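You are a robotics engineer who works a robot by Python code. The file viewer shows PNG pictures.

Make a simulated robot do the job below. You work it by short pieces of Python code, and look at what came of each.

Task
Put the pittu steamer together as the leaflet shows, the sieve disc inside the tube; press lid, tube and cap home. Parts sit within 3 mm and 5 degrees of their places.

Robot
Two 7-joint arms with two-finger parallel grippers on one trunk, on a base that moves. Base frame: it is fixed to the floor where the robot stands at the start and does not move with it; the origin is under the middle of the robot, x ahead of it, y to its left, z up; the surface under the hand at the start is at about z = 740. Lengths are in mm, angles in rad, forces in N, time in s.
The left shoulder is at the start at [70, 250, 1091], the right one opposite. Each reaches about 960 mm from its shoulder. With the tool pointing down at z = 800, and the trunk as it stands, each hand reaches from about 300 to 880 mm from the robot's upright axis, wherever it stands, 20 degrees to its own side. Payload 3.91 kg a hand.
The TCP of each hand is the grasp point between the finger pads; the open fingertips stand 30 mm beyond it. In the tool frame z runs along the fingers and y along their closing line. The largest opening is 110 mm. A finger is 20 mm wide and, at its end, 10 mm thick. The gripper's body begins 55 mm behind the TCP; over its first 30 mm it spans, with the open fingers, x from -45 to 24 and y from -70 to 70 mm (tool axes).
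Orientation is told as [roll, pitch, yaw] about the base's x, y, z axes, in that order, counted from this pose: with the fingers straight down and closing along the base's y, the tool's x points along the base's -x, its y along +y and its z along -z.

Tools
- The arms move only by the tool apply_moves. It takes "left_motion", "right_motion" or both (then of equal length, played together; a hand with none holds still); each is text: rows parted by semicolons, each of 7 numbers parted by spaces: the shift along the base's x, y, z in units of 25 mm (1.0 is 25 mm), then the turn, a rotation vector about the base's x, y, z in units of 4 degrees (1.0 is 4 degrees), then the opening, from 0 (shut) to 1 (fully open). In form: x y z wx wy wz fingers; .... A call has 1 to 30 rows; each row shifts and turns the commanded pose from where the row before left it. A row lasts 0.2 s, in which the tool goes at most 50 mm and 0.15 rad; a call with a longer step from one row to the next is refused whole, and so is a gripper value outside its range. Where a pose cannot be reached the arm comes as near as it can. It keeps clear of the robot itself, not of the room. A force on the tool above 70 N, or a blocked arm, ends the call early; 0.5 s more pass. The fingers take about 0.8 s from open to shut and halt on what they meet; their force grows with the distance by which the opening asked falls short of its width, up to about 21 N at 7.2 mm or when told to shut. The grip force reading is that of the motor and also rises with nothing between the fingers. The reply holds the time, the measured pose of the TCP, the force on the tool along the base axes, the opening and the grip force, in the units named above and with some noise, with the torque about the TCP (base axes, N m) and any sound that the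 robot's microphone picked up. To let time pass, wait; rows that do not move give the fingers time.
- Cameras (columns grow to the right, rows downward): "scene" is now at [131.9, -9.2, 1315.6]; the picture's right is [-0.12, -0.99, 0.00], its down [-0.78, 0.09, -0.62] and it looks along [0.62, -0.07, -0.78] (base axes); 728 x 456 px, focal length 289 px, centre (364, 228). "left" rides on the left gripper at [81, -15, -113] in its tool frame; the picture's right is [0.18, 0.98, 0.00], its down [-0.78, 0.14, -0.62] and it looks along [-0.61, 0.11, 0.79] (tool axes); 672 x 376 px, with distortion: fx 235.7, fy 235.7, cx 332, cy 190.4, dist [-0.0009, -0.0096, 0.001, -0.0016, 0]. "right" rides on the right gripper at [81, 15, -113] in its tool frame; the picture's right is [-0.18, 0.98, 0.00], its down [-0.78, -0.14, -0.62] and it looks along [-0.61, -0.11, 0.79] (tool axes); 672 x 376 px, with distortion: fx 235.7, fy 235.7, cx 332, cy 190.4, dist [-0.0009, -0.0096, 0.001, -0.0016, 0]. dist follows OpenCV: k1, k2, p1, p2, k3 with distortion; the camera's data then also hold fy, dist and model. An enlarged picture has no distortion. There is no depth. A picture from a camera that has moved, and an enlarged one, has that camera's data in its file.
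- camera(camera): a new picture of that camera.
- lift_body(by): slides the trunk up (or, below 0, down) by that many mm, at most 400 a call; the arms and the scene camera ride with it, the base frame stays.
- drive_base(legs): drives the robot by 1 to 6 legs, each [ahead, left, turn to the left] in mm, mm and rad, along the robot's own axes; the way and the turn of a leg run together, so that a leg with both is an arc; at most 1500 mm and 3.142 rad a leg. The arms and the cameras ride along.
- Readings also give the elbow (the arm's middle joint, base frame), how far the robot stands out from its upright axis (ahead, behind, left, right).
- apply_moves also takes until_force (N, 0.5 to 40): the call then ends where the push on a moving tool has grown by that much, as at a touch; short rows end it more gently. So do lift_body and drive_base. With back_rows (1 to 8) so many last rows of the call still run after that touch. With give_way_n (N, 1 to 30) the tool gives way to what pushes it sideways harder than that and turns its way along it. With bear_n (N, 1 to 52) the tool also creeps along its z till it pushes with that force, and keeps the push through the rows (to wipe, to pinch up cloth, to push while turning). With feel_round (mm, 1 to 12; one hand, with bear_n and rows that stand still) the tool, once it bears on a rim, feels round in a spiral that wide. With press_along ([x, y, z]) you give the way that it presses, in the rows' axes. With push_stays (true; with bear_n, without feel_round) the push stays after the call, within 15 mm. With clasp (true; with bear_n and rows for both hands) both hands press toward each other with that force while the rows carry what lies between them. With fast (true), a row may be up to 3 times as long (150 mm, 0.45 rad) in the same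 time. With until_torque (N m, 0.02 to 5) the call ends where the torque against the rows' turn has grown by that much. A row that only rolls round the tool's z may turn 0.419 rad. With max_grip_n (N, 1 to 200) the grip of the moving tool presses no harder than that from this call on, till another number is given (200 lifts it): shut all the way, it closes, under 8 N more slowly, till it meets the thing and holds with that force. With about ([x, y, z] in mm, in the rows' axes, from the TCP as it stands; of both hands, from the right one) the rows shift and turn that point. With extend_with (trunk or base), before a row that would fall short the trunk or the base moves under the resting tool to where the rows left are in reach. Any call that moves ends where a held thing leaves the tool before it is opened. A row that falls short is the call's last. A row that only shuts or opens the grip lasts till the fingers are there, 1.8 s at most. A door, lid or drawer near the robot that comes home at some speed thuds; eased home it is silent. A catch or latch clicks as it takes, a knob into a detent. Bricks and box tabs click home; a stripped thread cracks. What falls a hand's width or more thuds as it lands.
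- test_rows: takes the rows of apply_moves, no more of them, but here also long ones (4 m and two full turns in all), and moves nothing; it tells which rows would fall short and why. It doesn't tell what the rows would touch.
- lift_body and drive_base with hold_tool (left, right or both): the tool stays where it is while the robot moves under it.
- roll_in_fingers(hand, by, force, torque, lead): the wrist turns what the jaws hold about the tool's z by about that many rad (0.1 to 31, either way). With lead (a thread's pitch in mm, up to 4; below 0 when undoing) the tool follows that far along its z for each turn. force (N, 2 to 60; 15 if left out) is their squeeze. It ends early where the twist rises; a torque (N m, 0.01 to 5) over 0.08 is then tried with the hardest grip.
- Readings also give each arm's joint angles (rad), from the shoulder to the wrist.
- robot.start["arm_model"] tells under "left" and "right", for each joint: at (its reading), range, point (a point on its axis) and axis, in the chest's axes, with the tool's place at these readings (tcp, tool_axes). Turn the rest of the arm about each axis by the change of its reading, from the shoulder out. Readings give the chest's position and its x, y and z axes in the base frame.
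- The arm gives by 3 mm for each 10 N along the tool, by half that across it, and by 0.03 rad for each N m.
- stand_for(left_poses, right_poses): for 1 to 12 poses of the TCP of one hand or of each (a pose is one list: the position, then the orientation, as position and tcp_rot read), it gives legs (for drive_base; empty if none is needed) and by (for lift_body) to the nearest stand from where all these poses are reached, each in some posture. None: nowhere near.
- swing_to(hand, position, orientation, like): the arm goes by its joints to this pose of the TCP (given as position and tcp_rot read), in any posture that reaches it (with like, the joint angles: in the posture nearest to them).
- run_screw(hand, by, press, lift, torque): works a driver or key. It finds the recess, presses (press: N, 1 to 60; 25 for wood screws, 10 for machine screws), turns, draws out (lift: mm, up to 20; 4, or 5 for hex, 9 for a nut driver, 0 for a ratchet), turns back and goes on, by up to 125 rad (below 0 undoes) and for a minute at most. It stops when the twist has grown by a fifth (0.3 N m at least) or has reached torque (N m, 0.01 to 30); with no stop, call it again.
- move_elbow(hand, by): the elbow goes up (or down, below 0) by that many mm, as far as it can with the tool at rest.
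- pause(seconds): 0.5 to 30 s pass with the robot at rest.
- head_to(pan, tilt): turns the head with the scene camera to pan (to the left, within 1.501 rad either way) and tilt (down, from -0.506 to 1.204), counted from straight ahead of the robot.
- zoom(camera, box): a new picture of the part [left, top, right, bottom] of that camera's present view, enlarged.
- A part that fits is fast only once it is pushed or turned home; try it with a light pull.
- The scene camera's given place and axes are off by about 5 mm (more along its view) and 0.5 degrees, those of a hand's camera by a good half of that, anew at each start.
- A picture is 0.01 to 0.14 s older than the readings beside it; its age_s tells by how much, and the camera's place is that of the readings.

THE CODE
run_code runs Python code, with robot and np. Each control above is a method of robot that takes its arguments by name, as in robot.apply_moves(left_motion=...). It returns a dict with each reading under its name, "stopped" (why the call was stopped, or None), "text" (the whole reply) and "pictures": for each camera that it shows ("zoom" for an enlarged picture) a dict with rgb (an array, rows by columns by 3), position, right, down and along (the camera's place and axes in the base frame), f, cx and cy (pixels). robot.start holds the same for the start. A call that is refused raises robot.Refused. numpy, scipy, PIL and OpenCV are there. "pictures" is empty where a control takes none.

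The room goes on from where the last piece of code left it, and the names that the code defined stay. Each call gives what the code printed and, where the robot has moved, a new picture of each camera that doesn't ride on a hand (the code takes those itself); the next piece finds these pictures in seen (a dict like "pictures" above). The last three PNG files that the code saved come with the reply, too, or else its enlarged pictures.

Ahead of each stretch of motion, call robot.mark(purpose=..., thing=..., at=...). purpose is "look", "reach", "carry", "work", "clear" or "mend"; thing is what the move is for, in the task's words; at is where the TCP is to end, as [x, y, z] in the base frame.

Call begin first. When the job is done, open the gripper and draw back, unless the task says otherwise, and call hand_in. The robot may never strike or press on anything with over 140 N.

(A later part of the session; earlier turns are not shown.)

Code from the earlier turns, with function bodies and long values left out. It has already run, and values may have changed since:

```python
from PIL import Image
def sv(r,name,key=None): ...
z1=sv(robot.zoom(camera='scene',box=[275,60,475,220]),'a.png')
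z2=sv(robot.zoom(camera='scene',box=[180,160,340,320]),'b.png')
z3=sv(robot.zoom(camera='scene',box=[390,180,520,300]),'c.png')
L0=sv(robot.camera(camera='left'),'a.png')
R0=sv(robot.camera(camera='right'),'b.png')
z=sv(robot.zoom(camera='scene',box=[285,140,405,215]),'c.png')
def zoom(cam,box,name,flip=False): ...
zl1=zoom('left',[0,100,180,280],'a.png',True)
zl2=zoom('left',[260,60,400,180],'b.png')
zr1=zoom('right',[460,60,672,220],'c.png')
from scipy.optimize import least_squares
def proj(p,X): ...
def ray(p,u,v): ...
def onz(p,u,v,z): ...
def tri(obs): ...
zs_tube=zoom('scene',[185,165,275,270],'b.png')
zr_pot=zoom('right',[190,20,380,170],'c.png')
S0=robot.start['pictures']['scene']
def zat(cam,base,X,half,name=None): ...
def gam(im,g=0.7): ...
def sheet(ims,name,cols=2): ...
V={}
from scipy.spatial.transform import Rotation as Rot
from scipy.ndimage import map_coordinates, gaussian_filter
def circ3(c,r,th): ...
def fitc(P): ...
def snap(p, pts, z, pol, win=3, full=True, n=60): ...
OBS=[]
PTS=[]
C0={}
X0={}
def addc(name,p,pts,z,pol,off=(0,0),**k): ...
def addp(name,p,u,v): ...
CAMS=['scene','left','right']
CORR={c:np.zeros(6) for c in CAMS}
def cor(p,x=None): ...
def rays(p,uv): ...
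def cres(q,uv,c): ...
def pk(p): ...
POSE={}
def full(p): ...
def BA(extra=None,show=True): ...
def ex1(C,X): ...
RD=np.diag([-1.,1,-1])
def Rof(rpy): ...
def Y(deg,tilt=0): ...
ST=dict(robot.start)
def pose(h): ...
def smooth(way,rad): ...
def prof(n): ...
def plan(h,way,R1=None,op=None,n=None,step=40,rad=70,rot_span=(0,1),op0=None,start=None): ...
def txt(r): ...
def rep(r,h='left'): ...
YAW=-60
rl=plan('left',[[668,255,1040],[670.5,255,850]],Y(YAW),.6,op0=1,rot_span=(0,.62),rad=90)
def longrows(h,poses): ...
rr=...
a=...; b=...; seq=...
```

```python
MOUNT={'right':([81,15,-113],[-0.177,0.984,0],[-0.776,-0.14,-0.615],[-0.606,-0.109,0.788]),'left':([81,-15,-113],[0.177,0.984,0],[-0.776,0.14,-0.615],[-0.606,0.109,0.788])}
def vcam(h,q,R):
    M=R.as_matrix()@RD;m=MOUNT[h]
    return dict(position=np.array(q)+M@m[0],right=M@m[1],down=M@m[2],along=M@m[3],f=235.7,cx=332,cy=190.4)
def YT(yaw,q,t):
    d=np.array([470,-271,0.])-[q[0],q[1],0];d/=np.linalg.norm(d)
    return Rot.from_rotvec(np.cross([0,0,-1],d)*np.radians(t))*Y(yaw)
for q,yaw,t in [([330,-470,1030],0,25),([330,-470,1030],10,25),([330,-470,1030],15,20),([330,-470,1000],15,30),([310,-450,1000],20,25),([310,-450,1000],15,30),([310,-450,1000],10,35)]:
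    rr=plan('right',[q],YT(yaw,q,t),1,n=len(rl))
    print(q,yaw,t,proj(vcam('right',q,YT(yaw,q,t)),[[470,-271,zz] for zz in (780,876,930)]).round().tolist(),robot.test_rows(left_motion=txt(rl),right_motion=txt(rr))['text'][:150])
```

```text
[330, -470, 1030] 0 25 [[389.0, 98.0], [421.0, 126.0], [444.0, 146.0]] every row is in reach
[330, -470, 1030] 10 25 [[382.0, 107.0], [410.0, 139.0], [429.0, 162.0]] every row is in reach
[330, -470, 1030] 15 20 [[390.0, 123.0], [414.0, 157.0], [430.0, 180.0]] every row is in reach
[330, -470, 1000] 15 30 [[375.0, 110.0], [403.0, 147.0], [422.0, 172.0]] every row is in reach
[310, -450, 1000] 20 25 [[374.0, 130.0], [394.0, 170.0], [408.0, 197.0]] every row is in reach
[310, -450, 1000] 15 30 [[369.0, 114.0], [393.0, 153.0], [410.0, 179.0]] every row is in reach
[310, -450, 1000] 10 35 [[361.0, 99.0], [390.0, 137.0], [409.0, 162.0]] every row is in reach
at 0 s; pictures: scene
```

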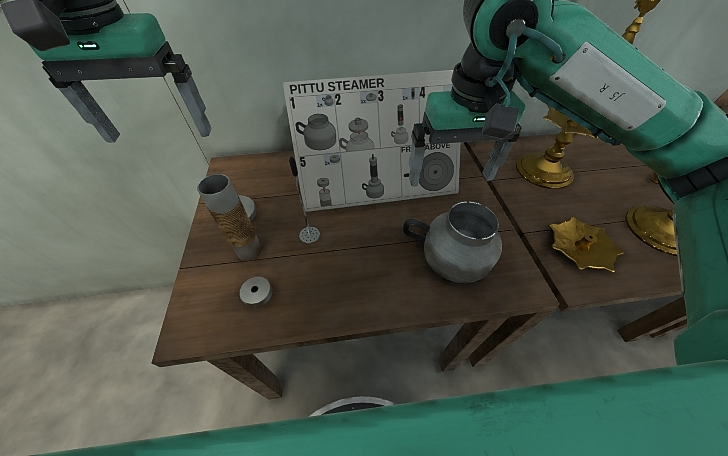

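```python
for q,yaw,t in [([320,-470,990],10,50),([320,-470,990],20,50),([320,-470,990],25,55),([310,-450,990],20,50),([320,-470,970],25,60),([330,-480,980],25,60)]:
    rr=plan('right',[q],YT(yaw,q,t),1,n=len(rl))
    print(q,yaw,t,proj(vcam('right',q,YT(yaw,q,t)),[[470,-271,zz] for zz in (780,876,930)]).round().tolist(),vcam('right',q,YT(yaw,q,t))['position'].round(),robot.test_rows(left_motion=txt(rl),right_motion=txt(rr))['text'][:150])
```

```text
[320, -470, 990] 10 50 [[331.0, 68.0], [368.0, 107.0], [391.0, 131.0]] [ 196. -524. 1025.] every row is in reach
[320, -470, 990] 20 50 [[331.0, 68.0], [363.0, 113.0], [381.0, 140.0]] [ 200. -536. 1017.] right hand would fall short: row 13, 14, 15 (row 13: joint 1, 7 at its end (1 is at the shoulder); short by 10.0 mm and 0.035 rad; another posture of 
[320, -470, 990] 25 55 [[321.0, 53.0], [351.0, 103.0], [368.0, 132.0]] [ 201. -543. 1002.] right hand would fall short: row 12, 13, 14, 15 (row 12: joint 1, 7 at its end (1 is at the shoulder); short by 14.0 mm and 0.052 rad; another posture
[310, -450, 990] 20 50 [[329.0, 66.0], [358.0, 114.0], [375.0, 143.0]] [ 186. -511. 1013.] right hand would fall short: row 13, 14, 15 (row 13: joint 1, 7 at its end (1 is at the shoulder); short by 5.0 mm and 0.017 rad; another posture of t
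[320, -470, 970] 25 60 [[316.0, 48.0], [349.0, 101.0], [367.0, 130.0]] [ 201. -543.  971.] right hand would fall short: row 12, 13, 14, 15 (row 12: joint 1, 7 at its end (1 is at the shoulder); short by 27.0 mm and 0.087 rad; another posture
[330, -480, 980] 25 60 [[312.0, 44.0], [347.0, 95.0], [367.0, 123.0]] [ 213. -556.  983.] right hand would fall short: row 12, 13, 14, 15 (row 12: joint 1, 7 at its end (1 is at the shoulder); short by 25.0 mm and 0.087 rad; another posture
at 0 s; pictures: scene
```

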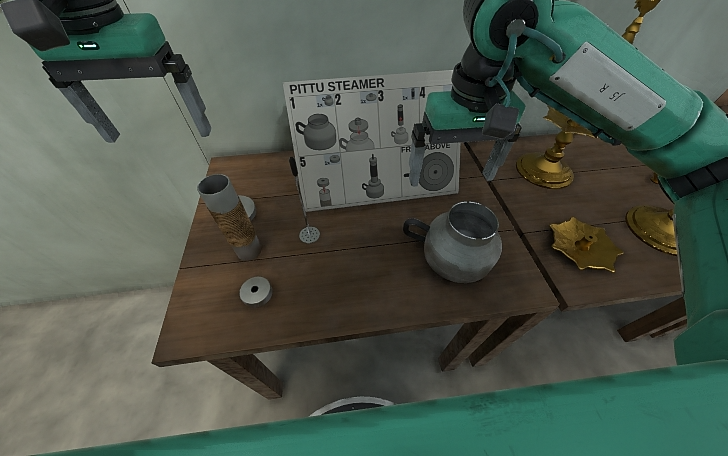

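```python
CMD={h:(pose(h)[0],Y(0)) for h in ('left','right')}
def upd(h,rows):
    p,R=CMD[h]
    for r in rows: p=p+25*r[:3];R=Rot.from_rotvec(np.radians(4*r[3:6]))*R
    CMD[h]=(p,R)
q=[320,-470,990]
rl=plan('left',[[668,255,1040],[670.5,255,850]],Y(YAW),.6,op0=1,rot_span=(0,.62),rad=90,start=CMD['left'])
rr=plan('right',[q],YT(10,q,50),1,n=len(rl),start=CMD['right'])
robot.mark(purpose='reach',thing='lid',at=[670.5,255,787])
r=robot.apply_moves(left_motion=txt(rl),right_motion=txt(rr));upd('left',rl);upd('right',rr)
rep(r);rep(r,'right');print(r['text'],r['pictures'].keys())
def cam(c,name=None):
    p=robot.camera(camera=c)['pictures'][c];p['cam']=c
    if name: Image.fromarray(p['rgb']).save(name)
    return p
L1=cam('left','a.png');R1=cam('right','b.png');S1=cam('scene')
V['l1_lid']=zat('left',L1,[670.5,255,765],75)
V['l1_noz']=zat('left',L1,[670.5,255,777],35)
V['r1_pot']=zat('right',R1,[470,-271,876],35)
V['s1_lid']=zat('scene',S1,[670,255,830],60)
sheet([V[k] for k in ['l1_lid','l1_noz','r1_pot','s1_lid']],'c.png')
print(S1['position'],S1['along'])
```

```text
t 4.7 stop None | position=[669.1, 252.9, 850.5] tcp_rot=[-0.001, -0.002, -1.049] wrist_force=[0.2, -0.5, 0.0] wrist_torque=[0.01, 0.01, 0.01] opening=65.4 gripper_force=0.0
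t 4.7 stop None | position=[318.7, -470.7, 989.0] tcp_rot=[0.681, -0.59, -0.045] wrist_force=[0.6, 0.0, -0.1] wrist_torque=[-0.03, -0.01, 0.01] opening=109.9 gripper_force=0.0
time_s: 4.7
left_position: [669.1, 252.9, 850.5]
left_tcp_rot: [-0.001, -0.002, -1.049]
left_wrist_force: [0.2, -0.5, 0.0]
left_wrist_torque: [0.01, 0.01, 0.01]
left_opening: 65.4
left_gripper_force: 0.0
left_joint angles: [1.477, 0.707, -1.56, 1.47, 1.504, -1.511, -0.284]
left_elbow: [387.3, 495.2, 1060.1]
right_position: [318.7, -470.7, 989.0]
right_tcp_rot: [0.681, -0.59, -0.045]
right_wrist_force: [0.6, 0.0, -0.1]
right_wrist_torque: [-0.03, -0.01, 0.01]
right_opening: 109.9
right_gripper_force: 0.0
right_joint angles: [2.735, 2.342, -2.012, 2.241, -1.213, 1.759, -3.009]
right_elbow: [-25.0, -550.1, 843.3]
left joints allow a turn about the tool's z of: [2.618, -3.316]
right joints allow a turn about the tool's z of: [6.283, 0.0]
trunk travel left (down, up): [-526.0, 414.0]
robot x, y, heading: [-4.1, -2.0, 0.001]
stands out: [729.0, 290.0, 568.0, 644.0]
chest position: [2.9, -1.7, 1094.1]
chest axes: [[1.0, 0.0, -0.0025], [0.0, 1.0, 0.0006], [0.0025, -0.0006, 1.0]]
head pan, tilt: [-0.119, 0.899] dict_keys([])
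[ 130.6  -10.  1315.9] [ 0.6162 -0.0738 -0.7842]
at 5 s; pictures: scene, a.png, b.png, c.png
```

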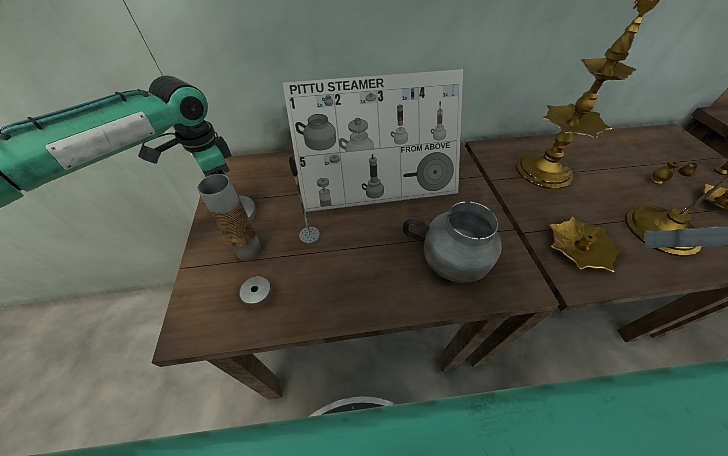

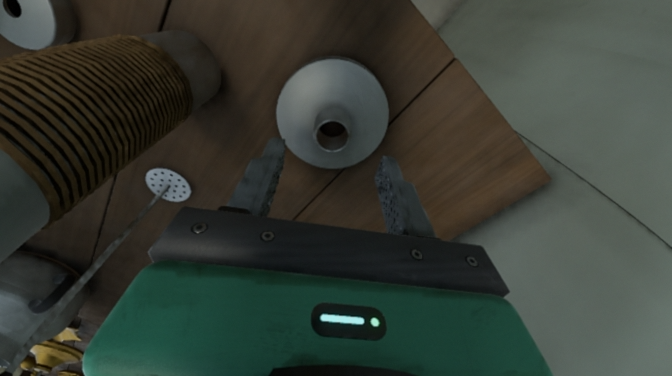

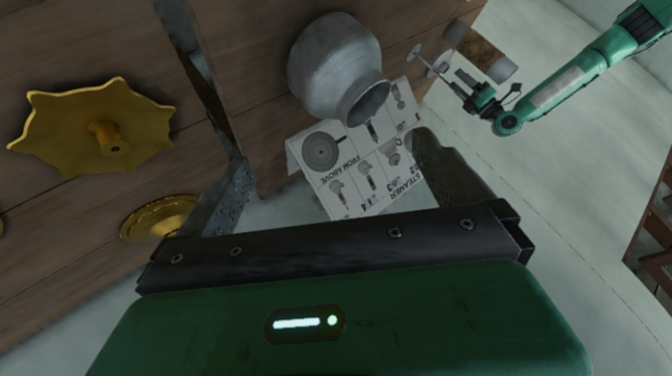

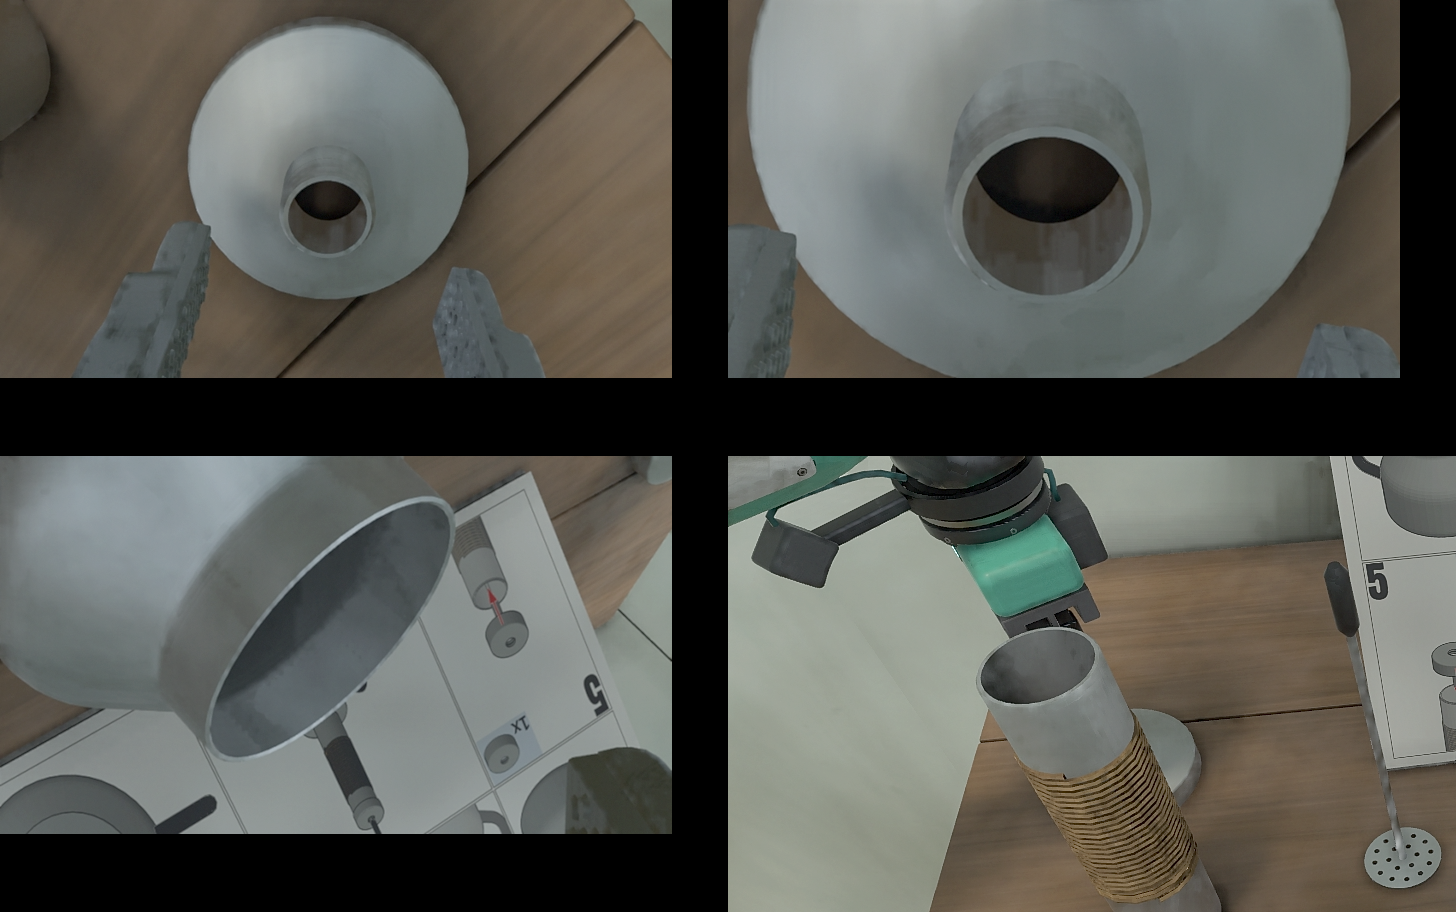

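```python
addc('noz_in',V['l1_noz'],[(1047,137),(962,215),(1047,295),(1132,215),(1108,160)],785,0,off=(728,0))
addc('noz_out',V['l1_noz'],[(958,190),(985,151),(1047,128),(1112,153),(1139,195)],785,-1,off=(728,0),full=False,n=30)
addc('lidtop',V['l1_lid'],[(216,240),(262,282),(330,298),(410,273),(455,218)],755,-1,full=False)
addc('pot',V['r1_pot'],[(420,499),(452,525),(400,637),(320,722),(237,759),(210,730),(300,576)],876,2,off=(0,456))
addp('seam2',V['l1_lid'],636,20)
def autoc(name,p,pol,th=None,win=5,key=None,**k):
    c=C0[key or name]
    pts=proj(full(p),circ3(c[:3],c[3],np.linspace(0,6,8) if th is None else np.radians(np.linspace(*th,8))))
    addc(name,p,pts,c[2],pol,win=win,full=th is None,**k)
V['l1_disc']=zat('left',L1,[576,65,741],32)
autoc('disc',V['l1_disc'],-1,win=8)
autoc('tube_in',V['s1_lid'],1);autoc('disc',V['s1_lid'],-1)
def ex2(C,X): return ex1(C,X)+[*(C['noz_in'][:3]-C['noz_out'][:3])/.1]
BA(ex2)
def over(p,cs,col=(255,0,0)):
    im=gam(p['rgb']).copy()
    for c in cs:
        c=C0[c] if isinstance(c,str) else c
        for u,v in proj(full(p),circ3(c[:3],c[3],np.linspace(0,2*np.pi,72))):
            if 0<=u<im.shape[1]-1 and 0<=v<im.shape[0]-1: im[int(round(v)),int(round(u))]=col;im[int(v):int(v)+2,int(u):int(u)+2]=col
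    return (255*(im/255.)**(1/.7)).astype(np.uint8)
c=C0['lidtop']
cs=['lidtop','noz_out',[c[0],c[1],738,c[3]],[c[0],c[1],c[2],17]]
zz=zat('scene',S1,[760,-280,900],45)
sheet([over(V['l1_lid'],cs),over(V['r_lid'],cs),over(V['s_tube'],cs),zz],'a.png')
```

```text
noz_in left 60 [669.4 252.4] 12.87 0.03
noz_out left 29 [669.4 252.4] 14.41 0.03
lidtop left 58 [669.2 252.8] 50.63 0.07
pot right 42 [ 465.4 -274.8] 46.0 0.19
disc left 58 [576.3  64.3] 24.35 0.06
tube_in scene 57 [552.7 217.4] 26.1 0.11
disc scene 59 [578.2  73.6] 25.03 0.11
cost 25.2
scene [ 5.71  3.06  8.24  0.16  0.11 -0.13] [1.8  1.37 1.72 0.13 0.14 0.13]
left [ 0.88 -0.72 -4.06  0.07 -0.04 -0.24] [0.93 1.22 1.57 0.11 0.12 0.13]
right [ 0.31  1.32 -1.   -0.16  0.07  0.11] [1.05 1.35 1.43 0.11 0.1  0.12]
pot [ 469.6 -271.1  876.4   47. ] [1.1 1.  0.9 0.2]
tube_in [545.1 205.  951.1  25.5] [1.  0.8 1.6 0.1]
disc [574.5  64.7 742.4  24.6] [0.7 0.8 1.6 0.1]
caphole [431.2 175.  760.6   7.9] [0.8 0.9 1.6 0.1]
noz_in [668.2 254.8 786.2  13. ] [0.8 1.  1.6 0.1]
lidtop [668.1 254.8 755.   51.3] [0.8 1.  1.6 0.2]
tube_out [545.  204.9 951.1  27.5] [1.  0.8 1.6 0.2]
noz_out [668.2 254.8 786.2  14.6] [0.8 1.  1.6 0.1]
seam1 [514.5 355.7 739. ] [1.2 1.6 1.9]
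seam2 [715.  361.1 738.8] [1.2 1.4 1.9]
seam3 [ 532.2 -444.3  738.9] [2.  2.  2.1]
seam4 [ 535.5 -480.3  713.8] [3.7 5.  6.3]
hbot [574.9  64.3 929.8] [0.8 0.9 1.6]
at 5 s; pictures: a.png
```

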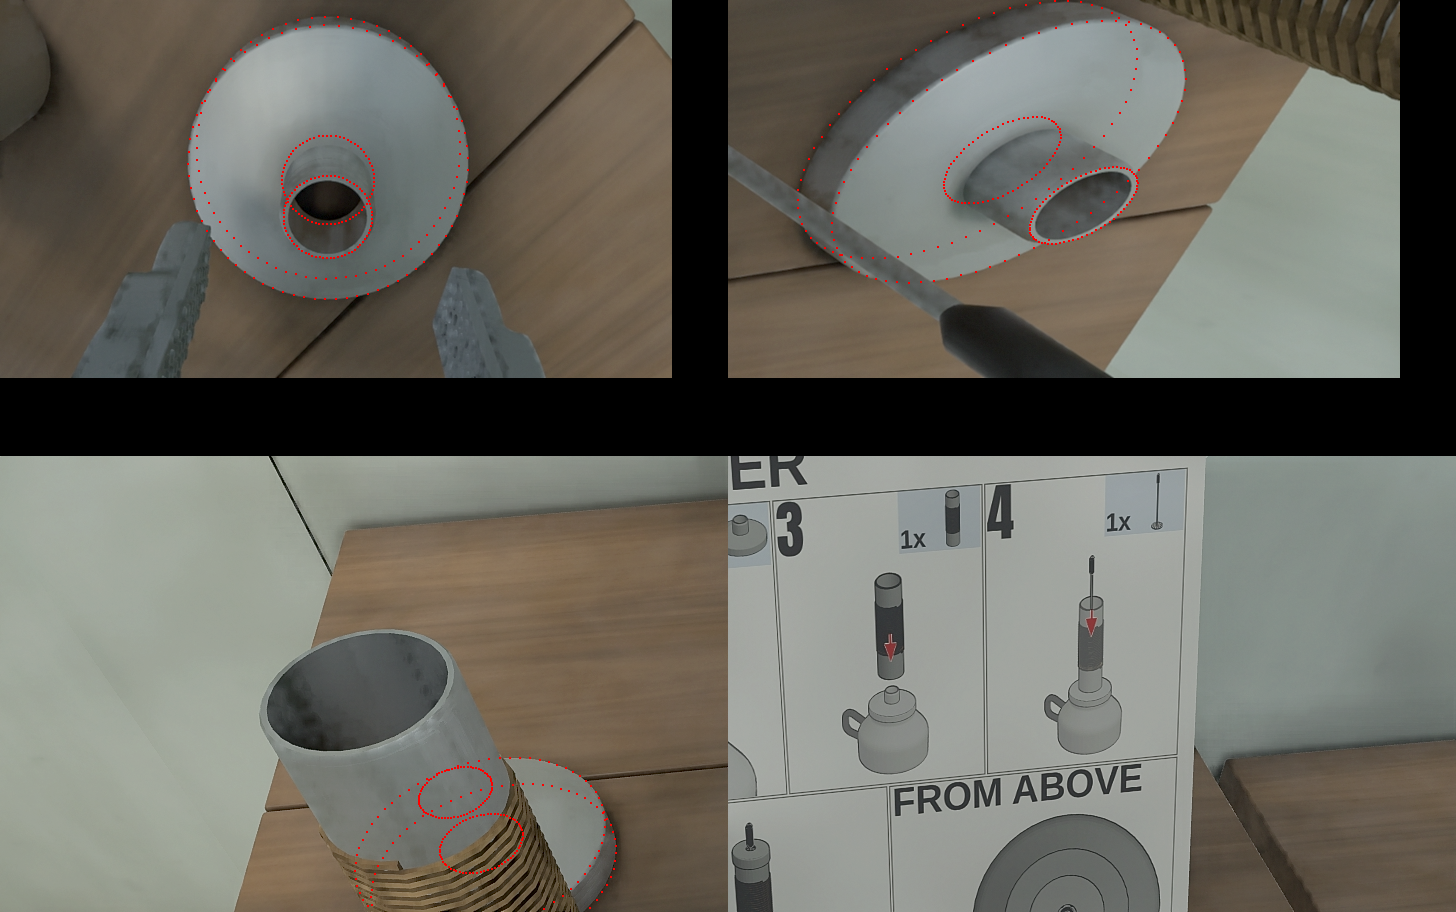

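```python
def go(way,op,R1=None,tail=None,**k):
    kw={a:k.pop(a) for a in list(k) if a in('until_force','max_grip_n','give_way_n')}
    rows=plan('left',way,R1,op,start=(pose('left')[0],CMD['left'][1]),**k)
    if tail is not None: rows=np.r_[rows,[[0,0,0,0,0,0,o] for o in tail]]
    r=robot.apply_moves(left_motion=txt(rows),**kw);upd('left',rows);rep(r)
    for l in r['text'].split('\n'):
        if not l.startswith(('time_s','left_','right_','left joints','right joints','trunk travel','robot x','stands out','chest','head pan')): print('>>',l)
    return r
r=go([[668.2,254.8,793]],.5,op0=.6,step=22)
L2=cam('left','a.png')
V['l2_lid']=zat('left',L2,[668,255,770],90)
V['l2_noz']=zat('left',L2,[668,255,785],35)
autoc('noz_in',V['l2_noz'],0,win=7)
sheet([over(V['l2_lid'],['lidtop','noz_out']),over(V['l2_noz'],['noz_in'])],'b.png')
P=np.array([onz(full(V['l2_noz']),u,v,786.2) for u,v in OBS[-1][2]]);print(fitc(P))
```

```text
t 5.8 stop None | position=[670.2, 254.8, 814.5] tcp_rot=[0.046, -0.016, -1.046] wrist_force=[-2.0, 2.2, 42.1] wrist_torque=[0.54, -1.23, 0.02] opening=55.4 gripper_force=0.6
noz_in left 12 [668.7 253.5] 12.38 0.12
(array([668.07499352, 255.2726648 ]), np.float64(12.601279197213705))
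at 6 s; pictures: scene, a.png, b.png
```

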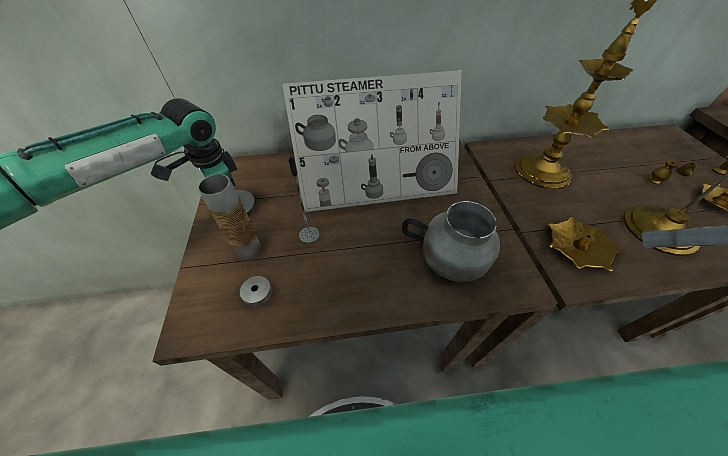

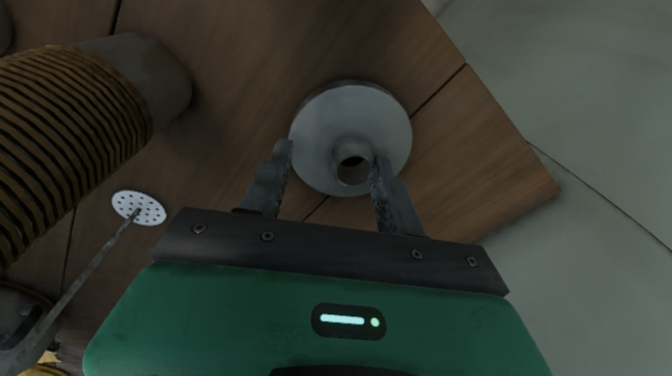

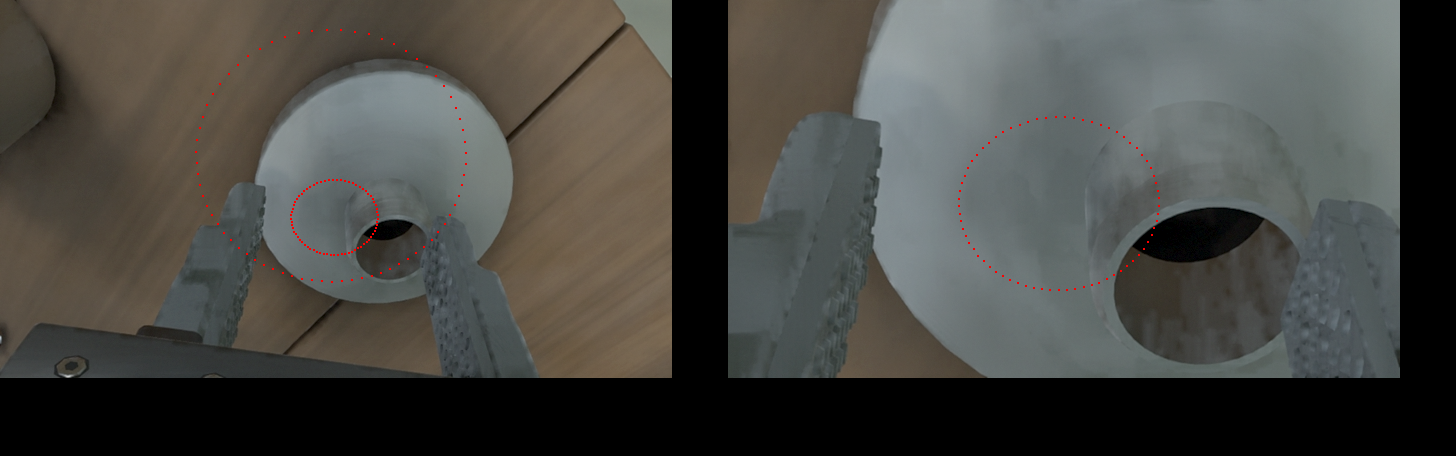

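```python
OBS.pop()
print(r['text'])
print(CMD['left'][0],CMD['left'][1].as_euler('xyz'))
print(plan('left',[[668.2,254.8,793]],None,.5,start=(np.array([669.1,252.9,850.5]),CMD['left'][1]),op0=.6,step=22))
print('seam2',proj(full(V['l2_lid']),X0['seam2']),'disc',proj(full(L2),C0['disc'][:3]))
o,c,rr_,e=snap(full(V['l2_noz']),np.array([(1290,235),(1225,207),(1160,223),(1114,292),(1140,343),(1200,363),(1270,340)])-[728,0],786.2,0,full=False);print(c,rr_,e)
o,c,rr_,e=snap(full(V['l2_lid']),np.array([(272,240),(310,282),(375,302),(420,296)]),755,-1,full=False);print(c,rr_,e)
S2=cam('scene');R2=cam('right')
a=zat('scene',S2,[670,255,830],60);b=zat('right',R2,[670,255,800],30)
sheet([over(a,['lidtop','tube_in','disc']),over(b,['lidtop','noz_out'])],'a.png')
```

```text
time_s: 5.8
left_position: [670.2, 254.8, 814.5]
left_tcp_rot: [0.046, -0.016, -1.046]
left_wrist_force: [-2.0, 2.2, 42.1]
left_wrist_torque: [0.54, -1.23, 0.02]
left_opening: 55.4
left_gripper_force: 0.6
left_joint angles: [1.414, 0.705, -1.567, 1.463, 1.422, -1.433, -0.276]
left_elbow: [385.4, 496.6, 1040.1]
right_position: [315.6, -471.1, 988.6]
right_tcp_rot: [0.683, -0.591, -0.045]
right_wrist_force: [0.7, -0.2, 0.8]
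right_wrist_torque: [0.01, 0.04, 0.04]
right_opening: 109.9
right_gripper_force: 0.1
right_joint angles: [2.735, 2.34, -2.019, 2.239, -1.218, 1.756, -3.011]
right_elbow: [-25.0, -550.1, 843.3]
left joints allow a turn about the tool's z of: [2.618, -3.316]
trunk travel left (down, up): [-526.0, 414.0]
robot x, y, heading: [-4.2, -2.0, 0.001]
stands out: [728.0, 290.0, 565.0, 645.0]
chest position: [-2.1, -2.1, 1094.2]
chest axes: [[1.0, 0.0002, 0.0018], [-0.0002, 1.0, 0.0021], [-0.0018, -0.0021, 1.0]]
head pan, tilt: [-0.119, 0.899]
[669.6 256.9 792.5] [ 0.          0.         -1.04719755]
[[-0.00514286  0.01085714 -0.32857143  0.          0.          0.
   0.575     ]
 [-0.01371429  0.02895238 -0.87619048  0.          0.          0.
   0.55      ]
 [-0.01285714  0.02714286 -0.82142857  0.          0.          0.
   0.525     ]
 [-0.00428571  0.00904762 -0.27380952  0.          0.          0.
   0.5       ]]
seam2 [[624.67367815  20.21286908]] disc [[139.34655039 208.17489004]]
[692.35146914 257.86267989] 13.06236170958794 0.02786633397879061
[692.22938968 258.40940432] 51.91090679435212 0.07942359194491533
at 6 s; pictures: a.png
```

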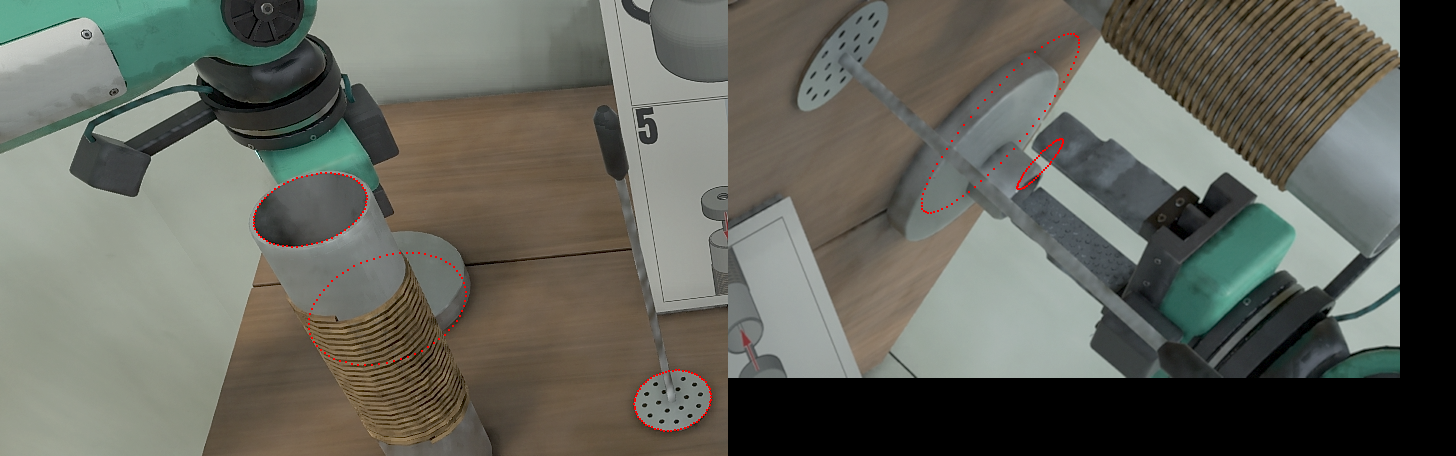

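```python
def go(way,op,R1=None,tail=None,frm=None,**k):
    kw={a:k.pop(a) for a in list(k) if a in('until_force','max_grip_n','give_way_n')}
    rows=plan('left',way,R1,op,start=(pose('left')[0] if frm is None else np.array(frm,float),CMD['left'][1]),**k)
    if tail is not None: rows=np.r_[rows,[[0,0,0,0,0,0,o] for o in tail]]
    return run(rows,**kw)
def extra(r):
    for l in r['text'].split('\n'):
        if not l.startswith(('time_s','left_','right_','left joints','right joints','trunk travel','robot x','stands out','chest','head pan')): print('>>',l)
def run(rows,**kw):
    rows=np.array(rows,float)
    r=robot.apply_moves(left_motion=txt(rows),**kw);upd('left',rows);rep(r);extra(r);return r
robot.mark(purpose='mend',thing='lid',at=[692.3,258,826])
r=go([[668.2,254.8,830],[692.3,258,826]],.6,op0=.5,frm=[668.2,254.8,793],step=16,rad=10)
L3=cam('left')
def meas(p,c,pol,th=None,win=6,**k):
    q=full(p);pts=proj(q,circ3(c[:3],c[3],np.linspace(0,6,8) if th is None else np.radians(np.linspace(*th,8))))
    o,cc,rr,e=snap(q,pts,c[2],pol,win=win,full=th is None,**k);print('meas',p['cam'],len(o),cc.round(2),round(rr,2),round(e,2))
    return np.array([*cc,c[2],rr]),o
a=zat('left',L3,[692.3,258,775],80)
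c,o=meas(a,[692.3,258,786.2,13],0,win=4)
c2,o2=meas(a,[692.3,258,755,51.3],-1,th=(-100,0))
sheet([over(a,[c,c2])],'a.png',1)
```

```text
t 7.3 stop None | position=[692.5, 261.1, 826.2] tcp_rot=[0.001, 0.005, -1.046] wrist_force=[1.0, -0.8, 0.3] wrist_torque=[0.01, 0.03, -0.01] opening=66.3 gripper_force=0.1
meas left 34 [692.78 259.13] 12.71 0.34
meas left 58 [694.39 261.94] 52.24 0.08
at 7 s; pictures: scene, a.png
```

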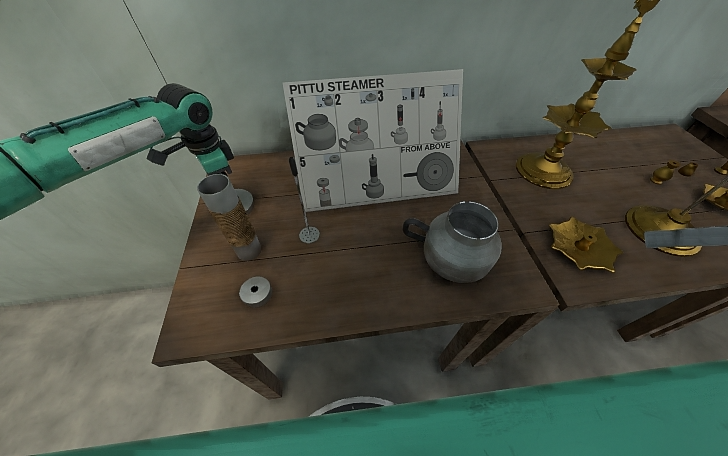

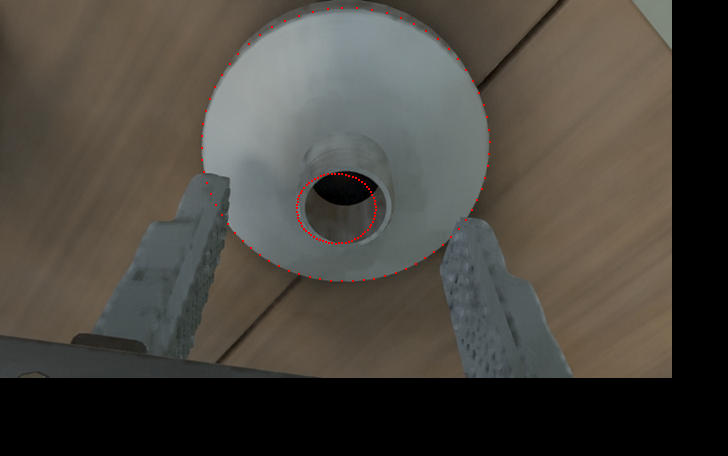

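```python
c,o=meas(a,[694.8,261.2,786.2,13],0,win=2.5)
robot.mark(purpose='reach',thing='lid',at=[c[0],c[1],793])
r=go([[c[0],c[1],793]],.5,op0=.6,step=15,until_force=6)
if r['stopped'] is None and abs(r['left_position'][2]-793)<3:
    r=run([[0,0,0,0,0,0,0]])
L4=cam('left','b.png')
a=zat('left',L4,[c[0],c[1],772],95)
c1,o=meas(a,c,0,win=3)
c2,o2=meas(a,[c[0],c[1],755,51.3],-1,th=(-95,-15))
sheet([over(a,[c1,c2])],'a.png',1)
```

```text
meas left 56 [694.81 261.39] 13.14 0.04
t 9.3 stop None | position=[695.0, 258.8, 792.7] tcp_rot=[-0.001, 0.0, -1.046] wrist_force=[0.5, 0.3, -1.0] wrist_torque=[0.0, 0.03, 0.01] opening=54.2 gripper_force=0.1
t 10.2 stop None | position=[694.9, 259.0, 792.7] tcp_rot=[-0.001, 0.002, -1.046] wrist_force=[-0.6, -0.1, -0.1] wrist_torque=[-0.02, 0.01, -0.01] opening=30.8 gripper_force=21.0
meas left 56 [694.78 261.02] 13.12 0.05
meas left 38 [694.34 261.57] 52.18 0.11
at 10 s; pictures: scene, b.png, a.png
```

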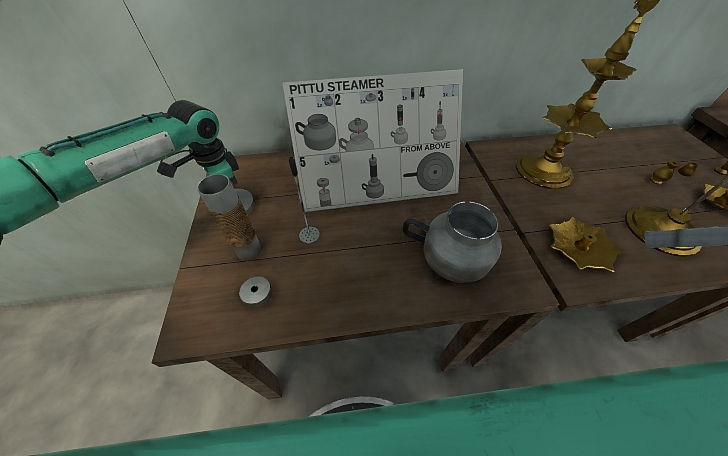

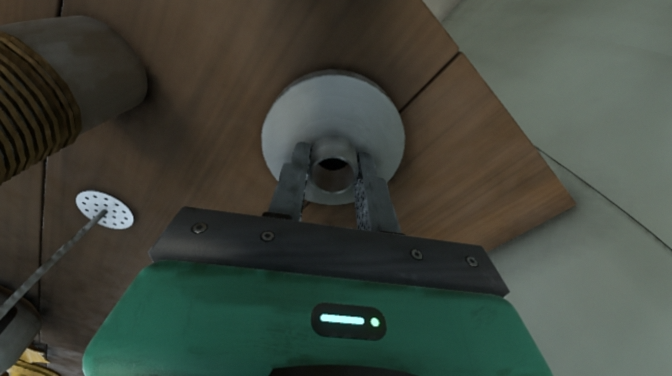

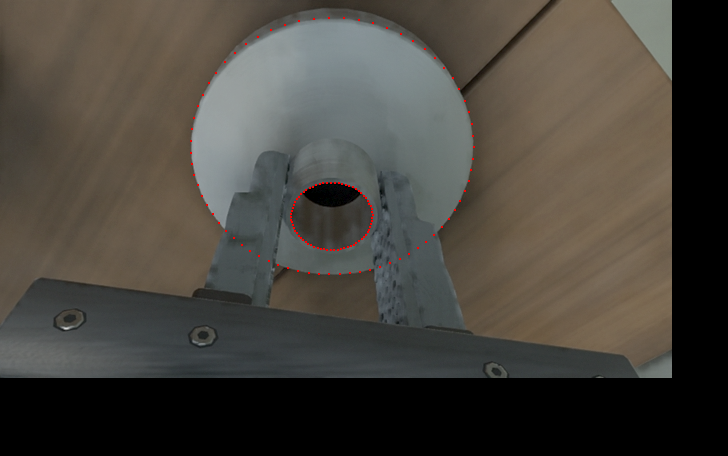

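```python
V['l4_lid']=a
OBS.append(('noz2',a,o));C0['noz2']=c1;OBS.append(('lid2',a,o2));C0['lid2']=c2
tcp4=pose('left')[0].copy()
V['l4_disc']=zat('left',L4,[576,65,741],32);autoc('disc',V['l4_disc'],-1,win=8)
TY=np.array([.866,.5])
def ex3(C,X): return ex2(C,X)+[*(C['noz2'][2:]-C['noz_in'][2:])/[.3,.05],*(C['lid2'][2:]-C['lidtop'][2:])/[.5,.2],((C['noz2'][:2]-tcp4[:2])@TY)/.3,(C['noz_in'][2]-786)/1]
BA(ex3)
robot.mark(purpose='carry',thing='lid',at=[470,-272,930])
r=go([[695,259,1065],[470,-272,1065],[470,-272,960]],0,rad=110,step=45)
L5=cam('left','b.png');S5=cam('scene');R5=cam('right')
V['l5']=zat('left',L5,[470,-271,890],110);V['s5']=zat('scene',S5,[470,-271,900],42);V['r5']=zat('right',R5,[470,-271,900],45)
sheet([over(V[k],['pot']) for k in('l5','s5','r5')],'a.png')
print(r['left_elbow'])
```

```text
disc left 15 [576.2  65.7] 24.52 0.25
cost 35.4
scene [ 6.1   2.59  9.62  0.1   0.08 -0.13] [1.64 1.32 1.36 0.12 0.13 0.12]
left [-0.   -0.78 -3.03  0.13  0.   -0.24] [0.47 0.97 1.18 0.1  0.11 0.12]
right [ 0.46  1.07 -0.16 -0.13  0.09  0.1 ] [0.99 1.2  1.12 0.11 0.1  0.11]
pot [ 469.7 -270.7  876.1   46.9] [1.1 0.9 0.8 0.1]
tube_in [545.2 204.4 950.7  25.4] [1.  0.5 1.1 0.1]
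disc [574.3  64.5 742.3  24.6] [0.6 0.7 0.9 0.1]
caphole [431.2 174.5 760.6   7.9] [0.8 0.8 1.  0.1]
noz_in [667.6 254.2 786.2  12.9] [0.6 0.8 0.8 0.1]
lidtop [667.5 254.3 755.   51.2] [0.6 0.8 0.9 0.2]
tube_out [545.1 204.3 950.7  27.5] [1.  0.5 1.1 0.2]
noz_out [667.6 254.2 786.2  14.5] [0.6 0.8 0.9 0.1]
noz2 [694.  260.7 786.3  13. ] [0.5 0.9 0.9 0.1]
lid2 [694.  260.8 755.1  51.2] [0.6 0.9 1.  0.3]
seam1 [514.3 355.  739. ] [1.1 1.5 1.2]
seam2 [714.2 360.2 738.9] [1.  1.2 1.3]
seam3 [ 532.1 -443.3  738.9] [1.9 1.9 1.6]
seam4 [ 535.7 -479.7  713.4] [3.7 5.  6.3]
hbot [574.7  64.1 929.4] [0.8 0.8 1.1]
t 15.7 stop None | position=[471.1, -272.5, 959.4] tcp_rot=[-0.001, 0.002, -1.046] wrist_force=[0.5, 0.0, -0.2] wrist_torque=[0.02, -0.01, 0.01] opening=30.8 gripper_force=20.8
[438.7, 98.3, 1136.5]
at 16 s; pictures: scene, b.png, a.png
```

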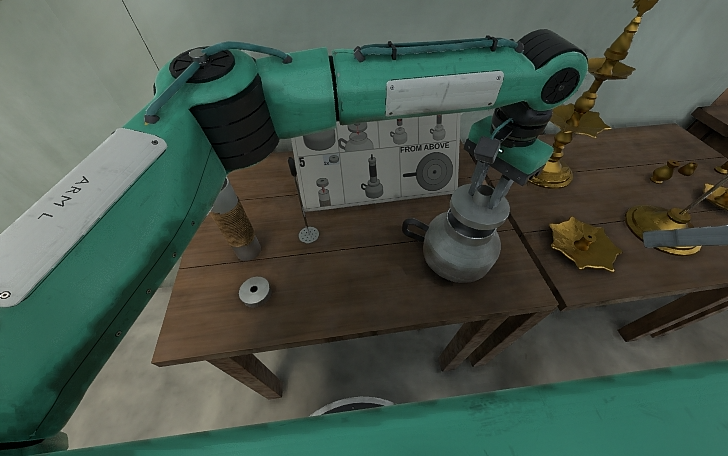

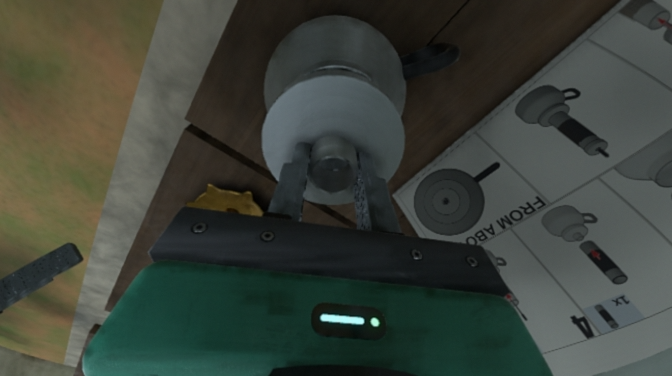

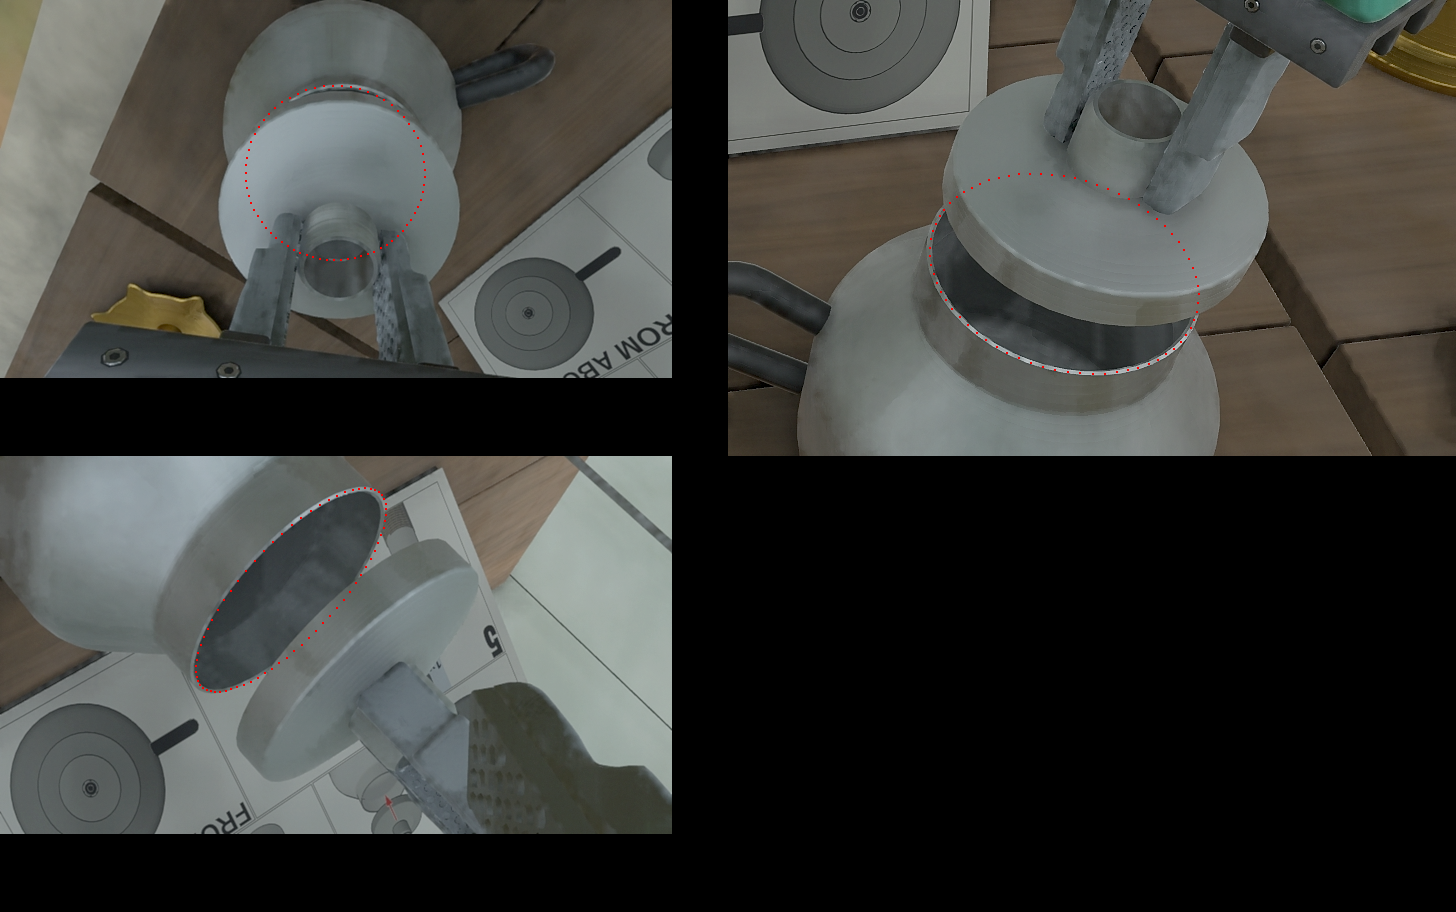

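```python
autoc('pot',V['s5'],2,th=(65,215),win=4)
autoc('pot',V['r5'],2,th=(120,320),win=4)
addc('lidb5',V['s5'],[(955,230),(1000,277),(1060,310),(1130,326),(1185,319)],905.7,0,off=(728,0),full=False)
addc('lidb5',V['r5'],[(240,727),(272,667),(310,622),(350,585),(400,550)],905.7,0,off=(0,456),full=False)
addc('noz5',V['s5'],[(1178,102),(1155,86),(1125,82),(1099,100),(1112,126),(1145,138),(1170,133)],953,0,off=(728,0),full=False,win=2)
C0['noz5']=np.array([470.2,-270.8,953,13]);V['l5n']=zat('left',L5,[470,-271,953],35);autoc('noz5',V['l5n'],1,win=5)
addp('seam3',V['l5'],91,175)
tcp5=pose('left')[0].copy()
def ex4(C,X): return ex3(C,X)+[*(C['noz5'][:2]-C['lidb5'][:2])/.4,(C['noz5'][3]-C['noz2'][3])/.05,*((C['noz5'][:3]-tcp5)-(C['noz2'][:3]-tcp4))/.5,(C['lidb5'][3]-C['lid2'][3])/.5]
OBS[:]=[o for o in OBS if not(o[0]=='disc' and o[1] is V['l4_disc'])]
BA(ex4)
sheet([over(V[k],['pot','lidb5','noz5']) for k in('l5','s5','r5')]+[over(V['l4_disc'],['disc'])],'a.png')
```

```text
pot scene 51 [ 472.9 -268.5] 48.52 0.09
pot right 51 [ 465.5 -276. ] 46.91 0.2
lidb5 scene 57 [ 474.7 -272.2] 53.16 0.06
lidb5 right 50 [ 469.  -273.4] 50.94 0.09
noz5 scene 47 [ 474.9 -272.8] 13.76 0.35
noz5 left 8 [ 471.4 -272. ] 12.98 0.13
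cost 292.1
scene [ 5.59  2.48 11.88  0.13  0.1  -0.09] [1.51 1.12 0.99 0.11 0.13 0.07]
left [-0.39 -0.01 -2.29  0.12 -0.04 -0.24] [0.46 0.89 0.97 0.11 0.1  0.1 ]
right [ 1.17  0.87  0.88 -0.12  0.07  0.05] [0.85 0.96 0.93 0.1  0.09 0.08]
pot [ 470.8 -270.2  875.2   47. ] [0.6 0.8 0.7 0.1]
tube_in [546.1 203.9 950.2  25.4] [0.9 0.5 1.  0.1]
disc [574.7  64.3 742.9  24.5] [0.6 0.7 0.8 0.1]
caphole [432.1 174.  761.1   7.9] [0.6 0.7 0.9 0.1]
noz_in [667.8 253.4 786.7  12.9] [0.6 0.8 0.8 0.1]
lidtop [667.7 253.5 755.6  51.1] [0.6 0.8 0.8 0.1]
tube_out [546.  203.8 950.1  27.5] [0.9 0.5 1.1 0.2]
noz_out [667.8 253.4 786.7  14.5] [0.6 0.8 0.8 0.1]
noz2 [694.2 259.9 786.8  13. ] [0.5 0.8 0.8 0.1]
lid2 [694.2 259.9 755.6  51.1] [0.6 0.9 0.9 0.2]
lidb5 [ 470.1 -271.6  907.7   51.4] [0.6 0.8 0.7 0.4]
noz5 [ 470.2 -271.7  954.    13. ] [0.6 0.8 0.8 0.1]
seam1 [515.  353.7 739.8] [1.  1.4 1.2]
seam2 [714.3 359.  739.6] [1.  1.1 1.2]
seam3 [ 531.2 -441.1  739.8] [1.6 1.7 1.5]
seam4 [ 536.9 -479.3  712.3] [3.5 4.9 6.3]
hbot [575.1  63.9 929.4] [0.7 0.8 1. ]
at 16 s; pictures: a.png
```

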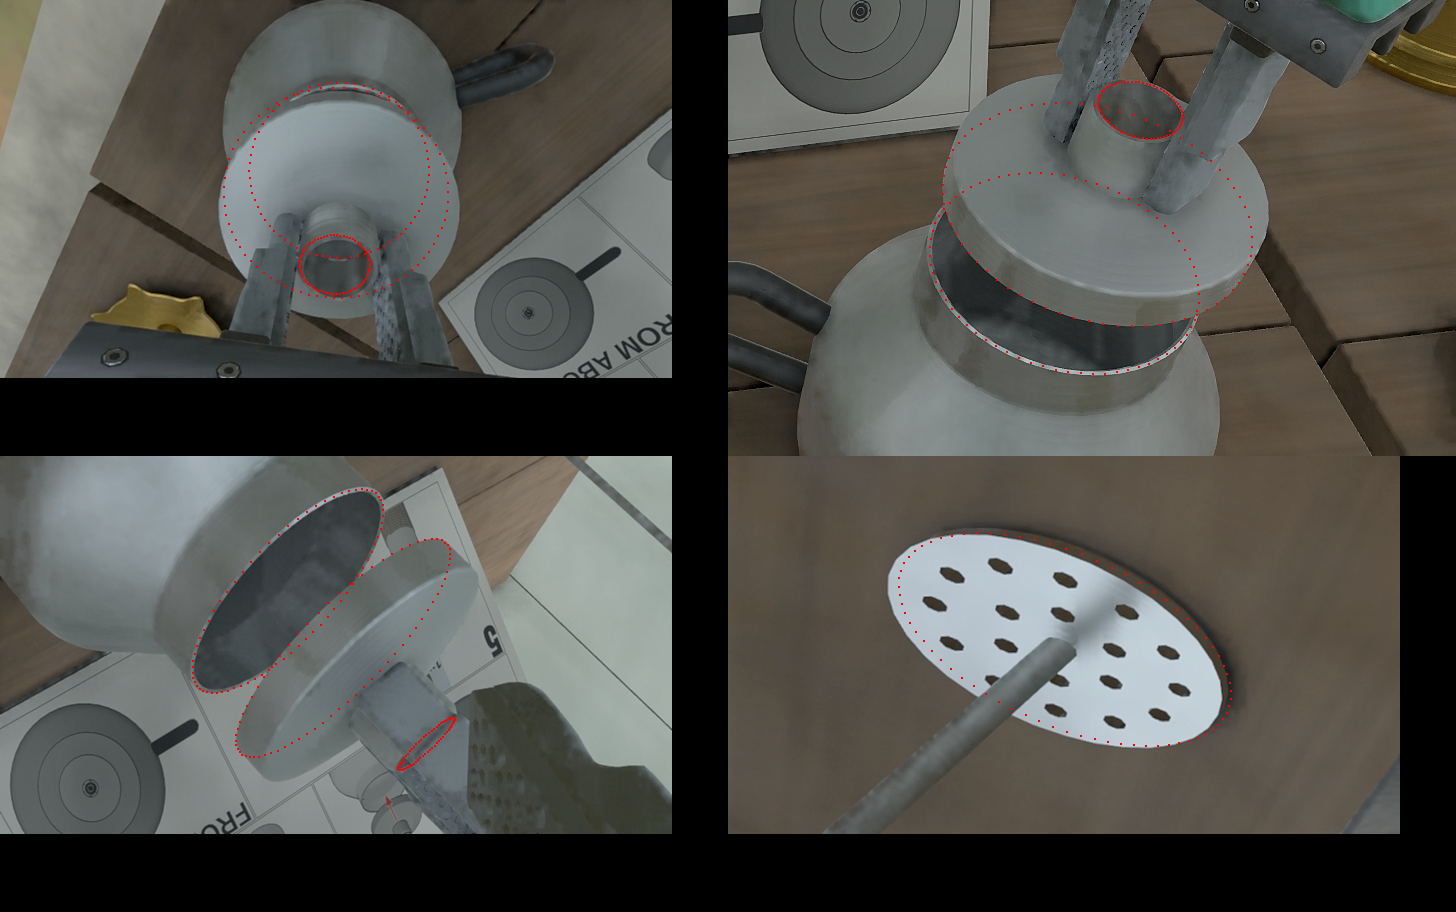

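```python
OBS[:]=[o for o in OBS if o[0]!='noz5']
addc('disc',V['l4_disc'],[(888,580),(960,533),(1100,565),(1200,640),(1222,700),(1160,748),(1050,725),(930,650)],742,-1,off=(728,456))
V['l5r']=zat('left',L5,[440,-235,876],32)
V['s5n']=zat('scene',S5,[470,-271,945],20)
b=zat('left',L5,tcp5+[0,2.3,-20.7],95)
sheet([V['l5n'],V['l5r'],V['s5n']],'a.png');sheet([V['l4_lid'],b],'b.png',1)
print([(p['cx'],p['cy'],p['f']) for p in (V['l4_lid'],b)])
```

```text
disc left 58 [575.   64.1] 24.39 0.08
[(329.5, 245.9, 462.6), (334.5, 250.4, 462.5)]
at 16 s; pictures: a.png, b.png
```

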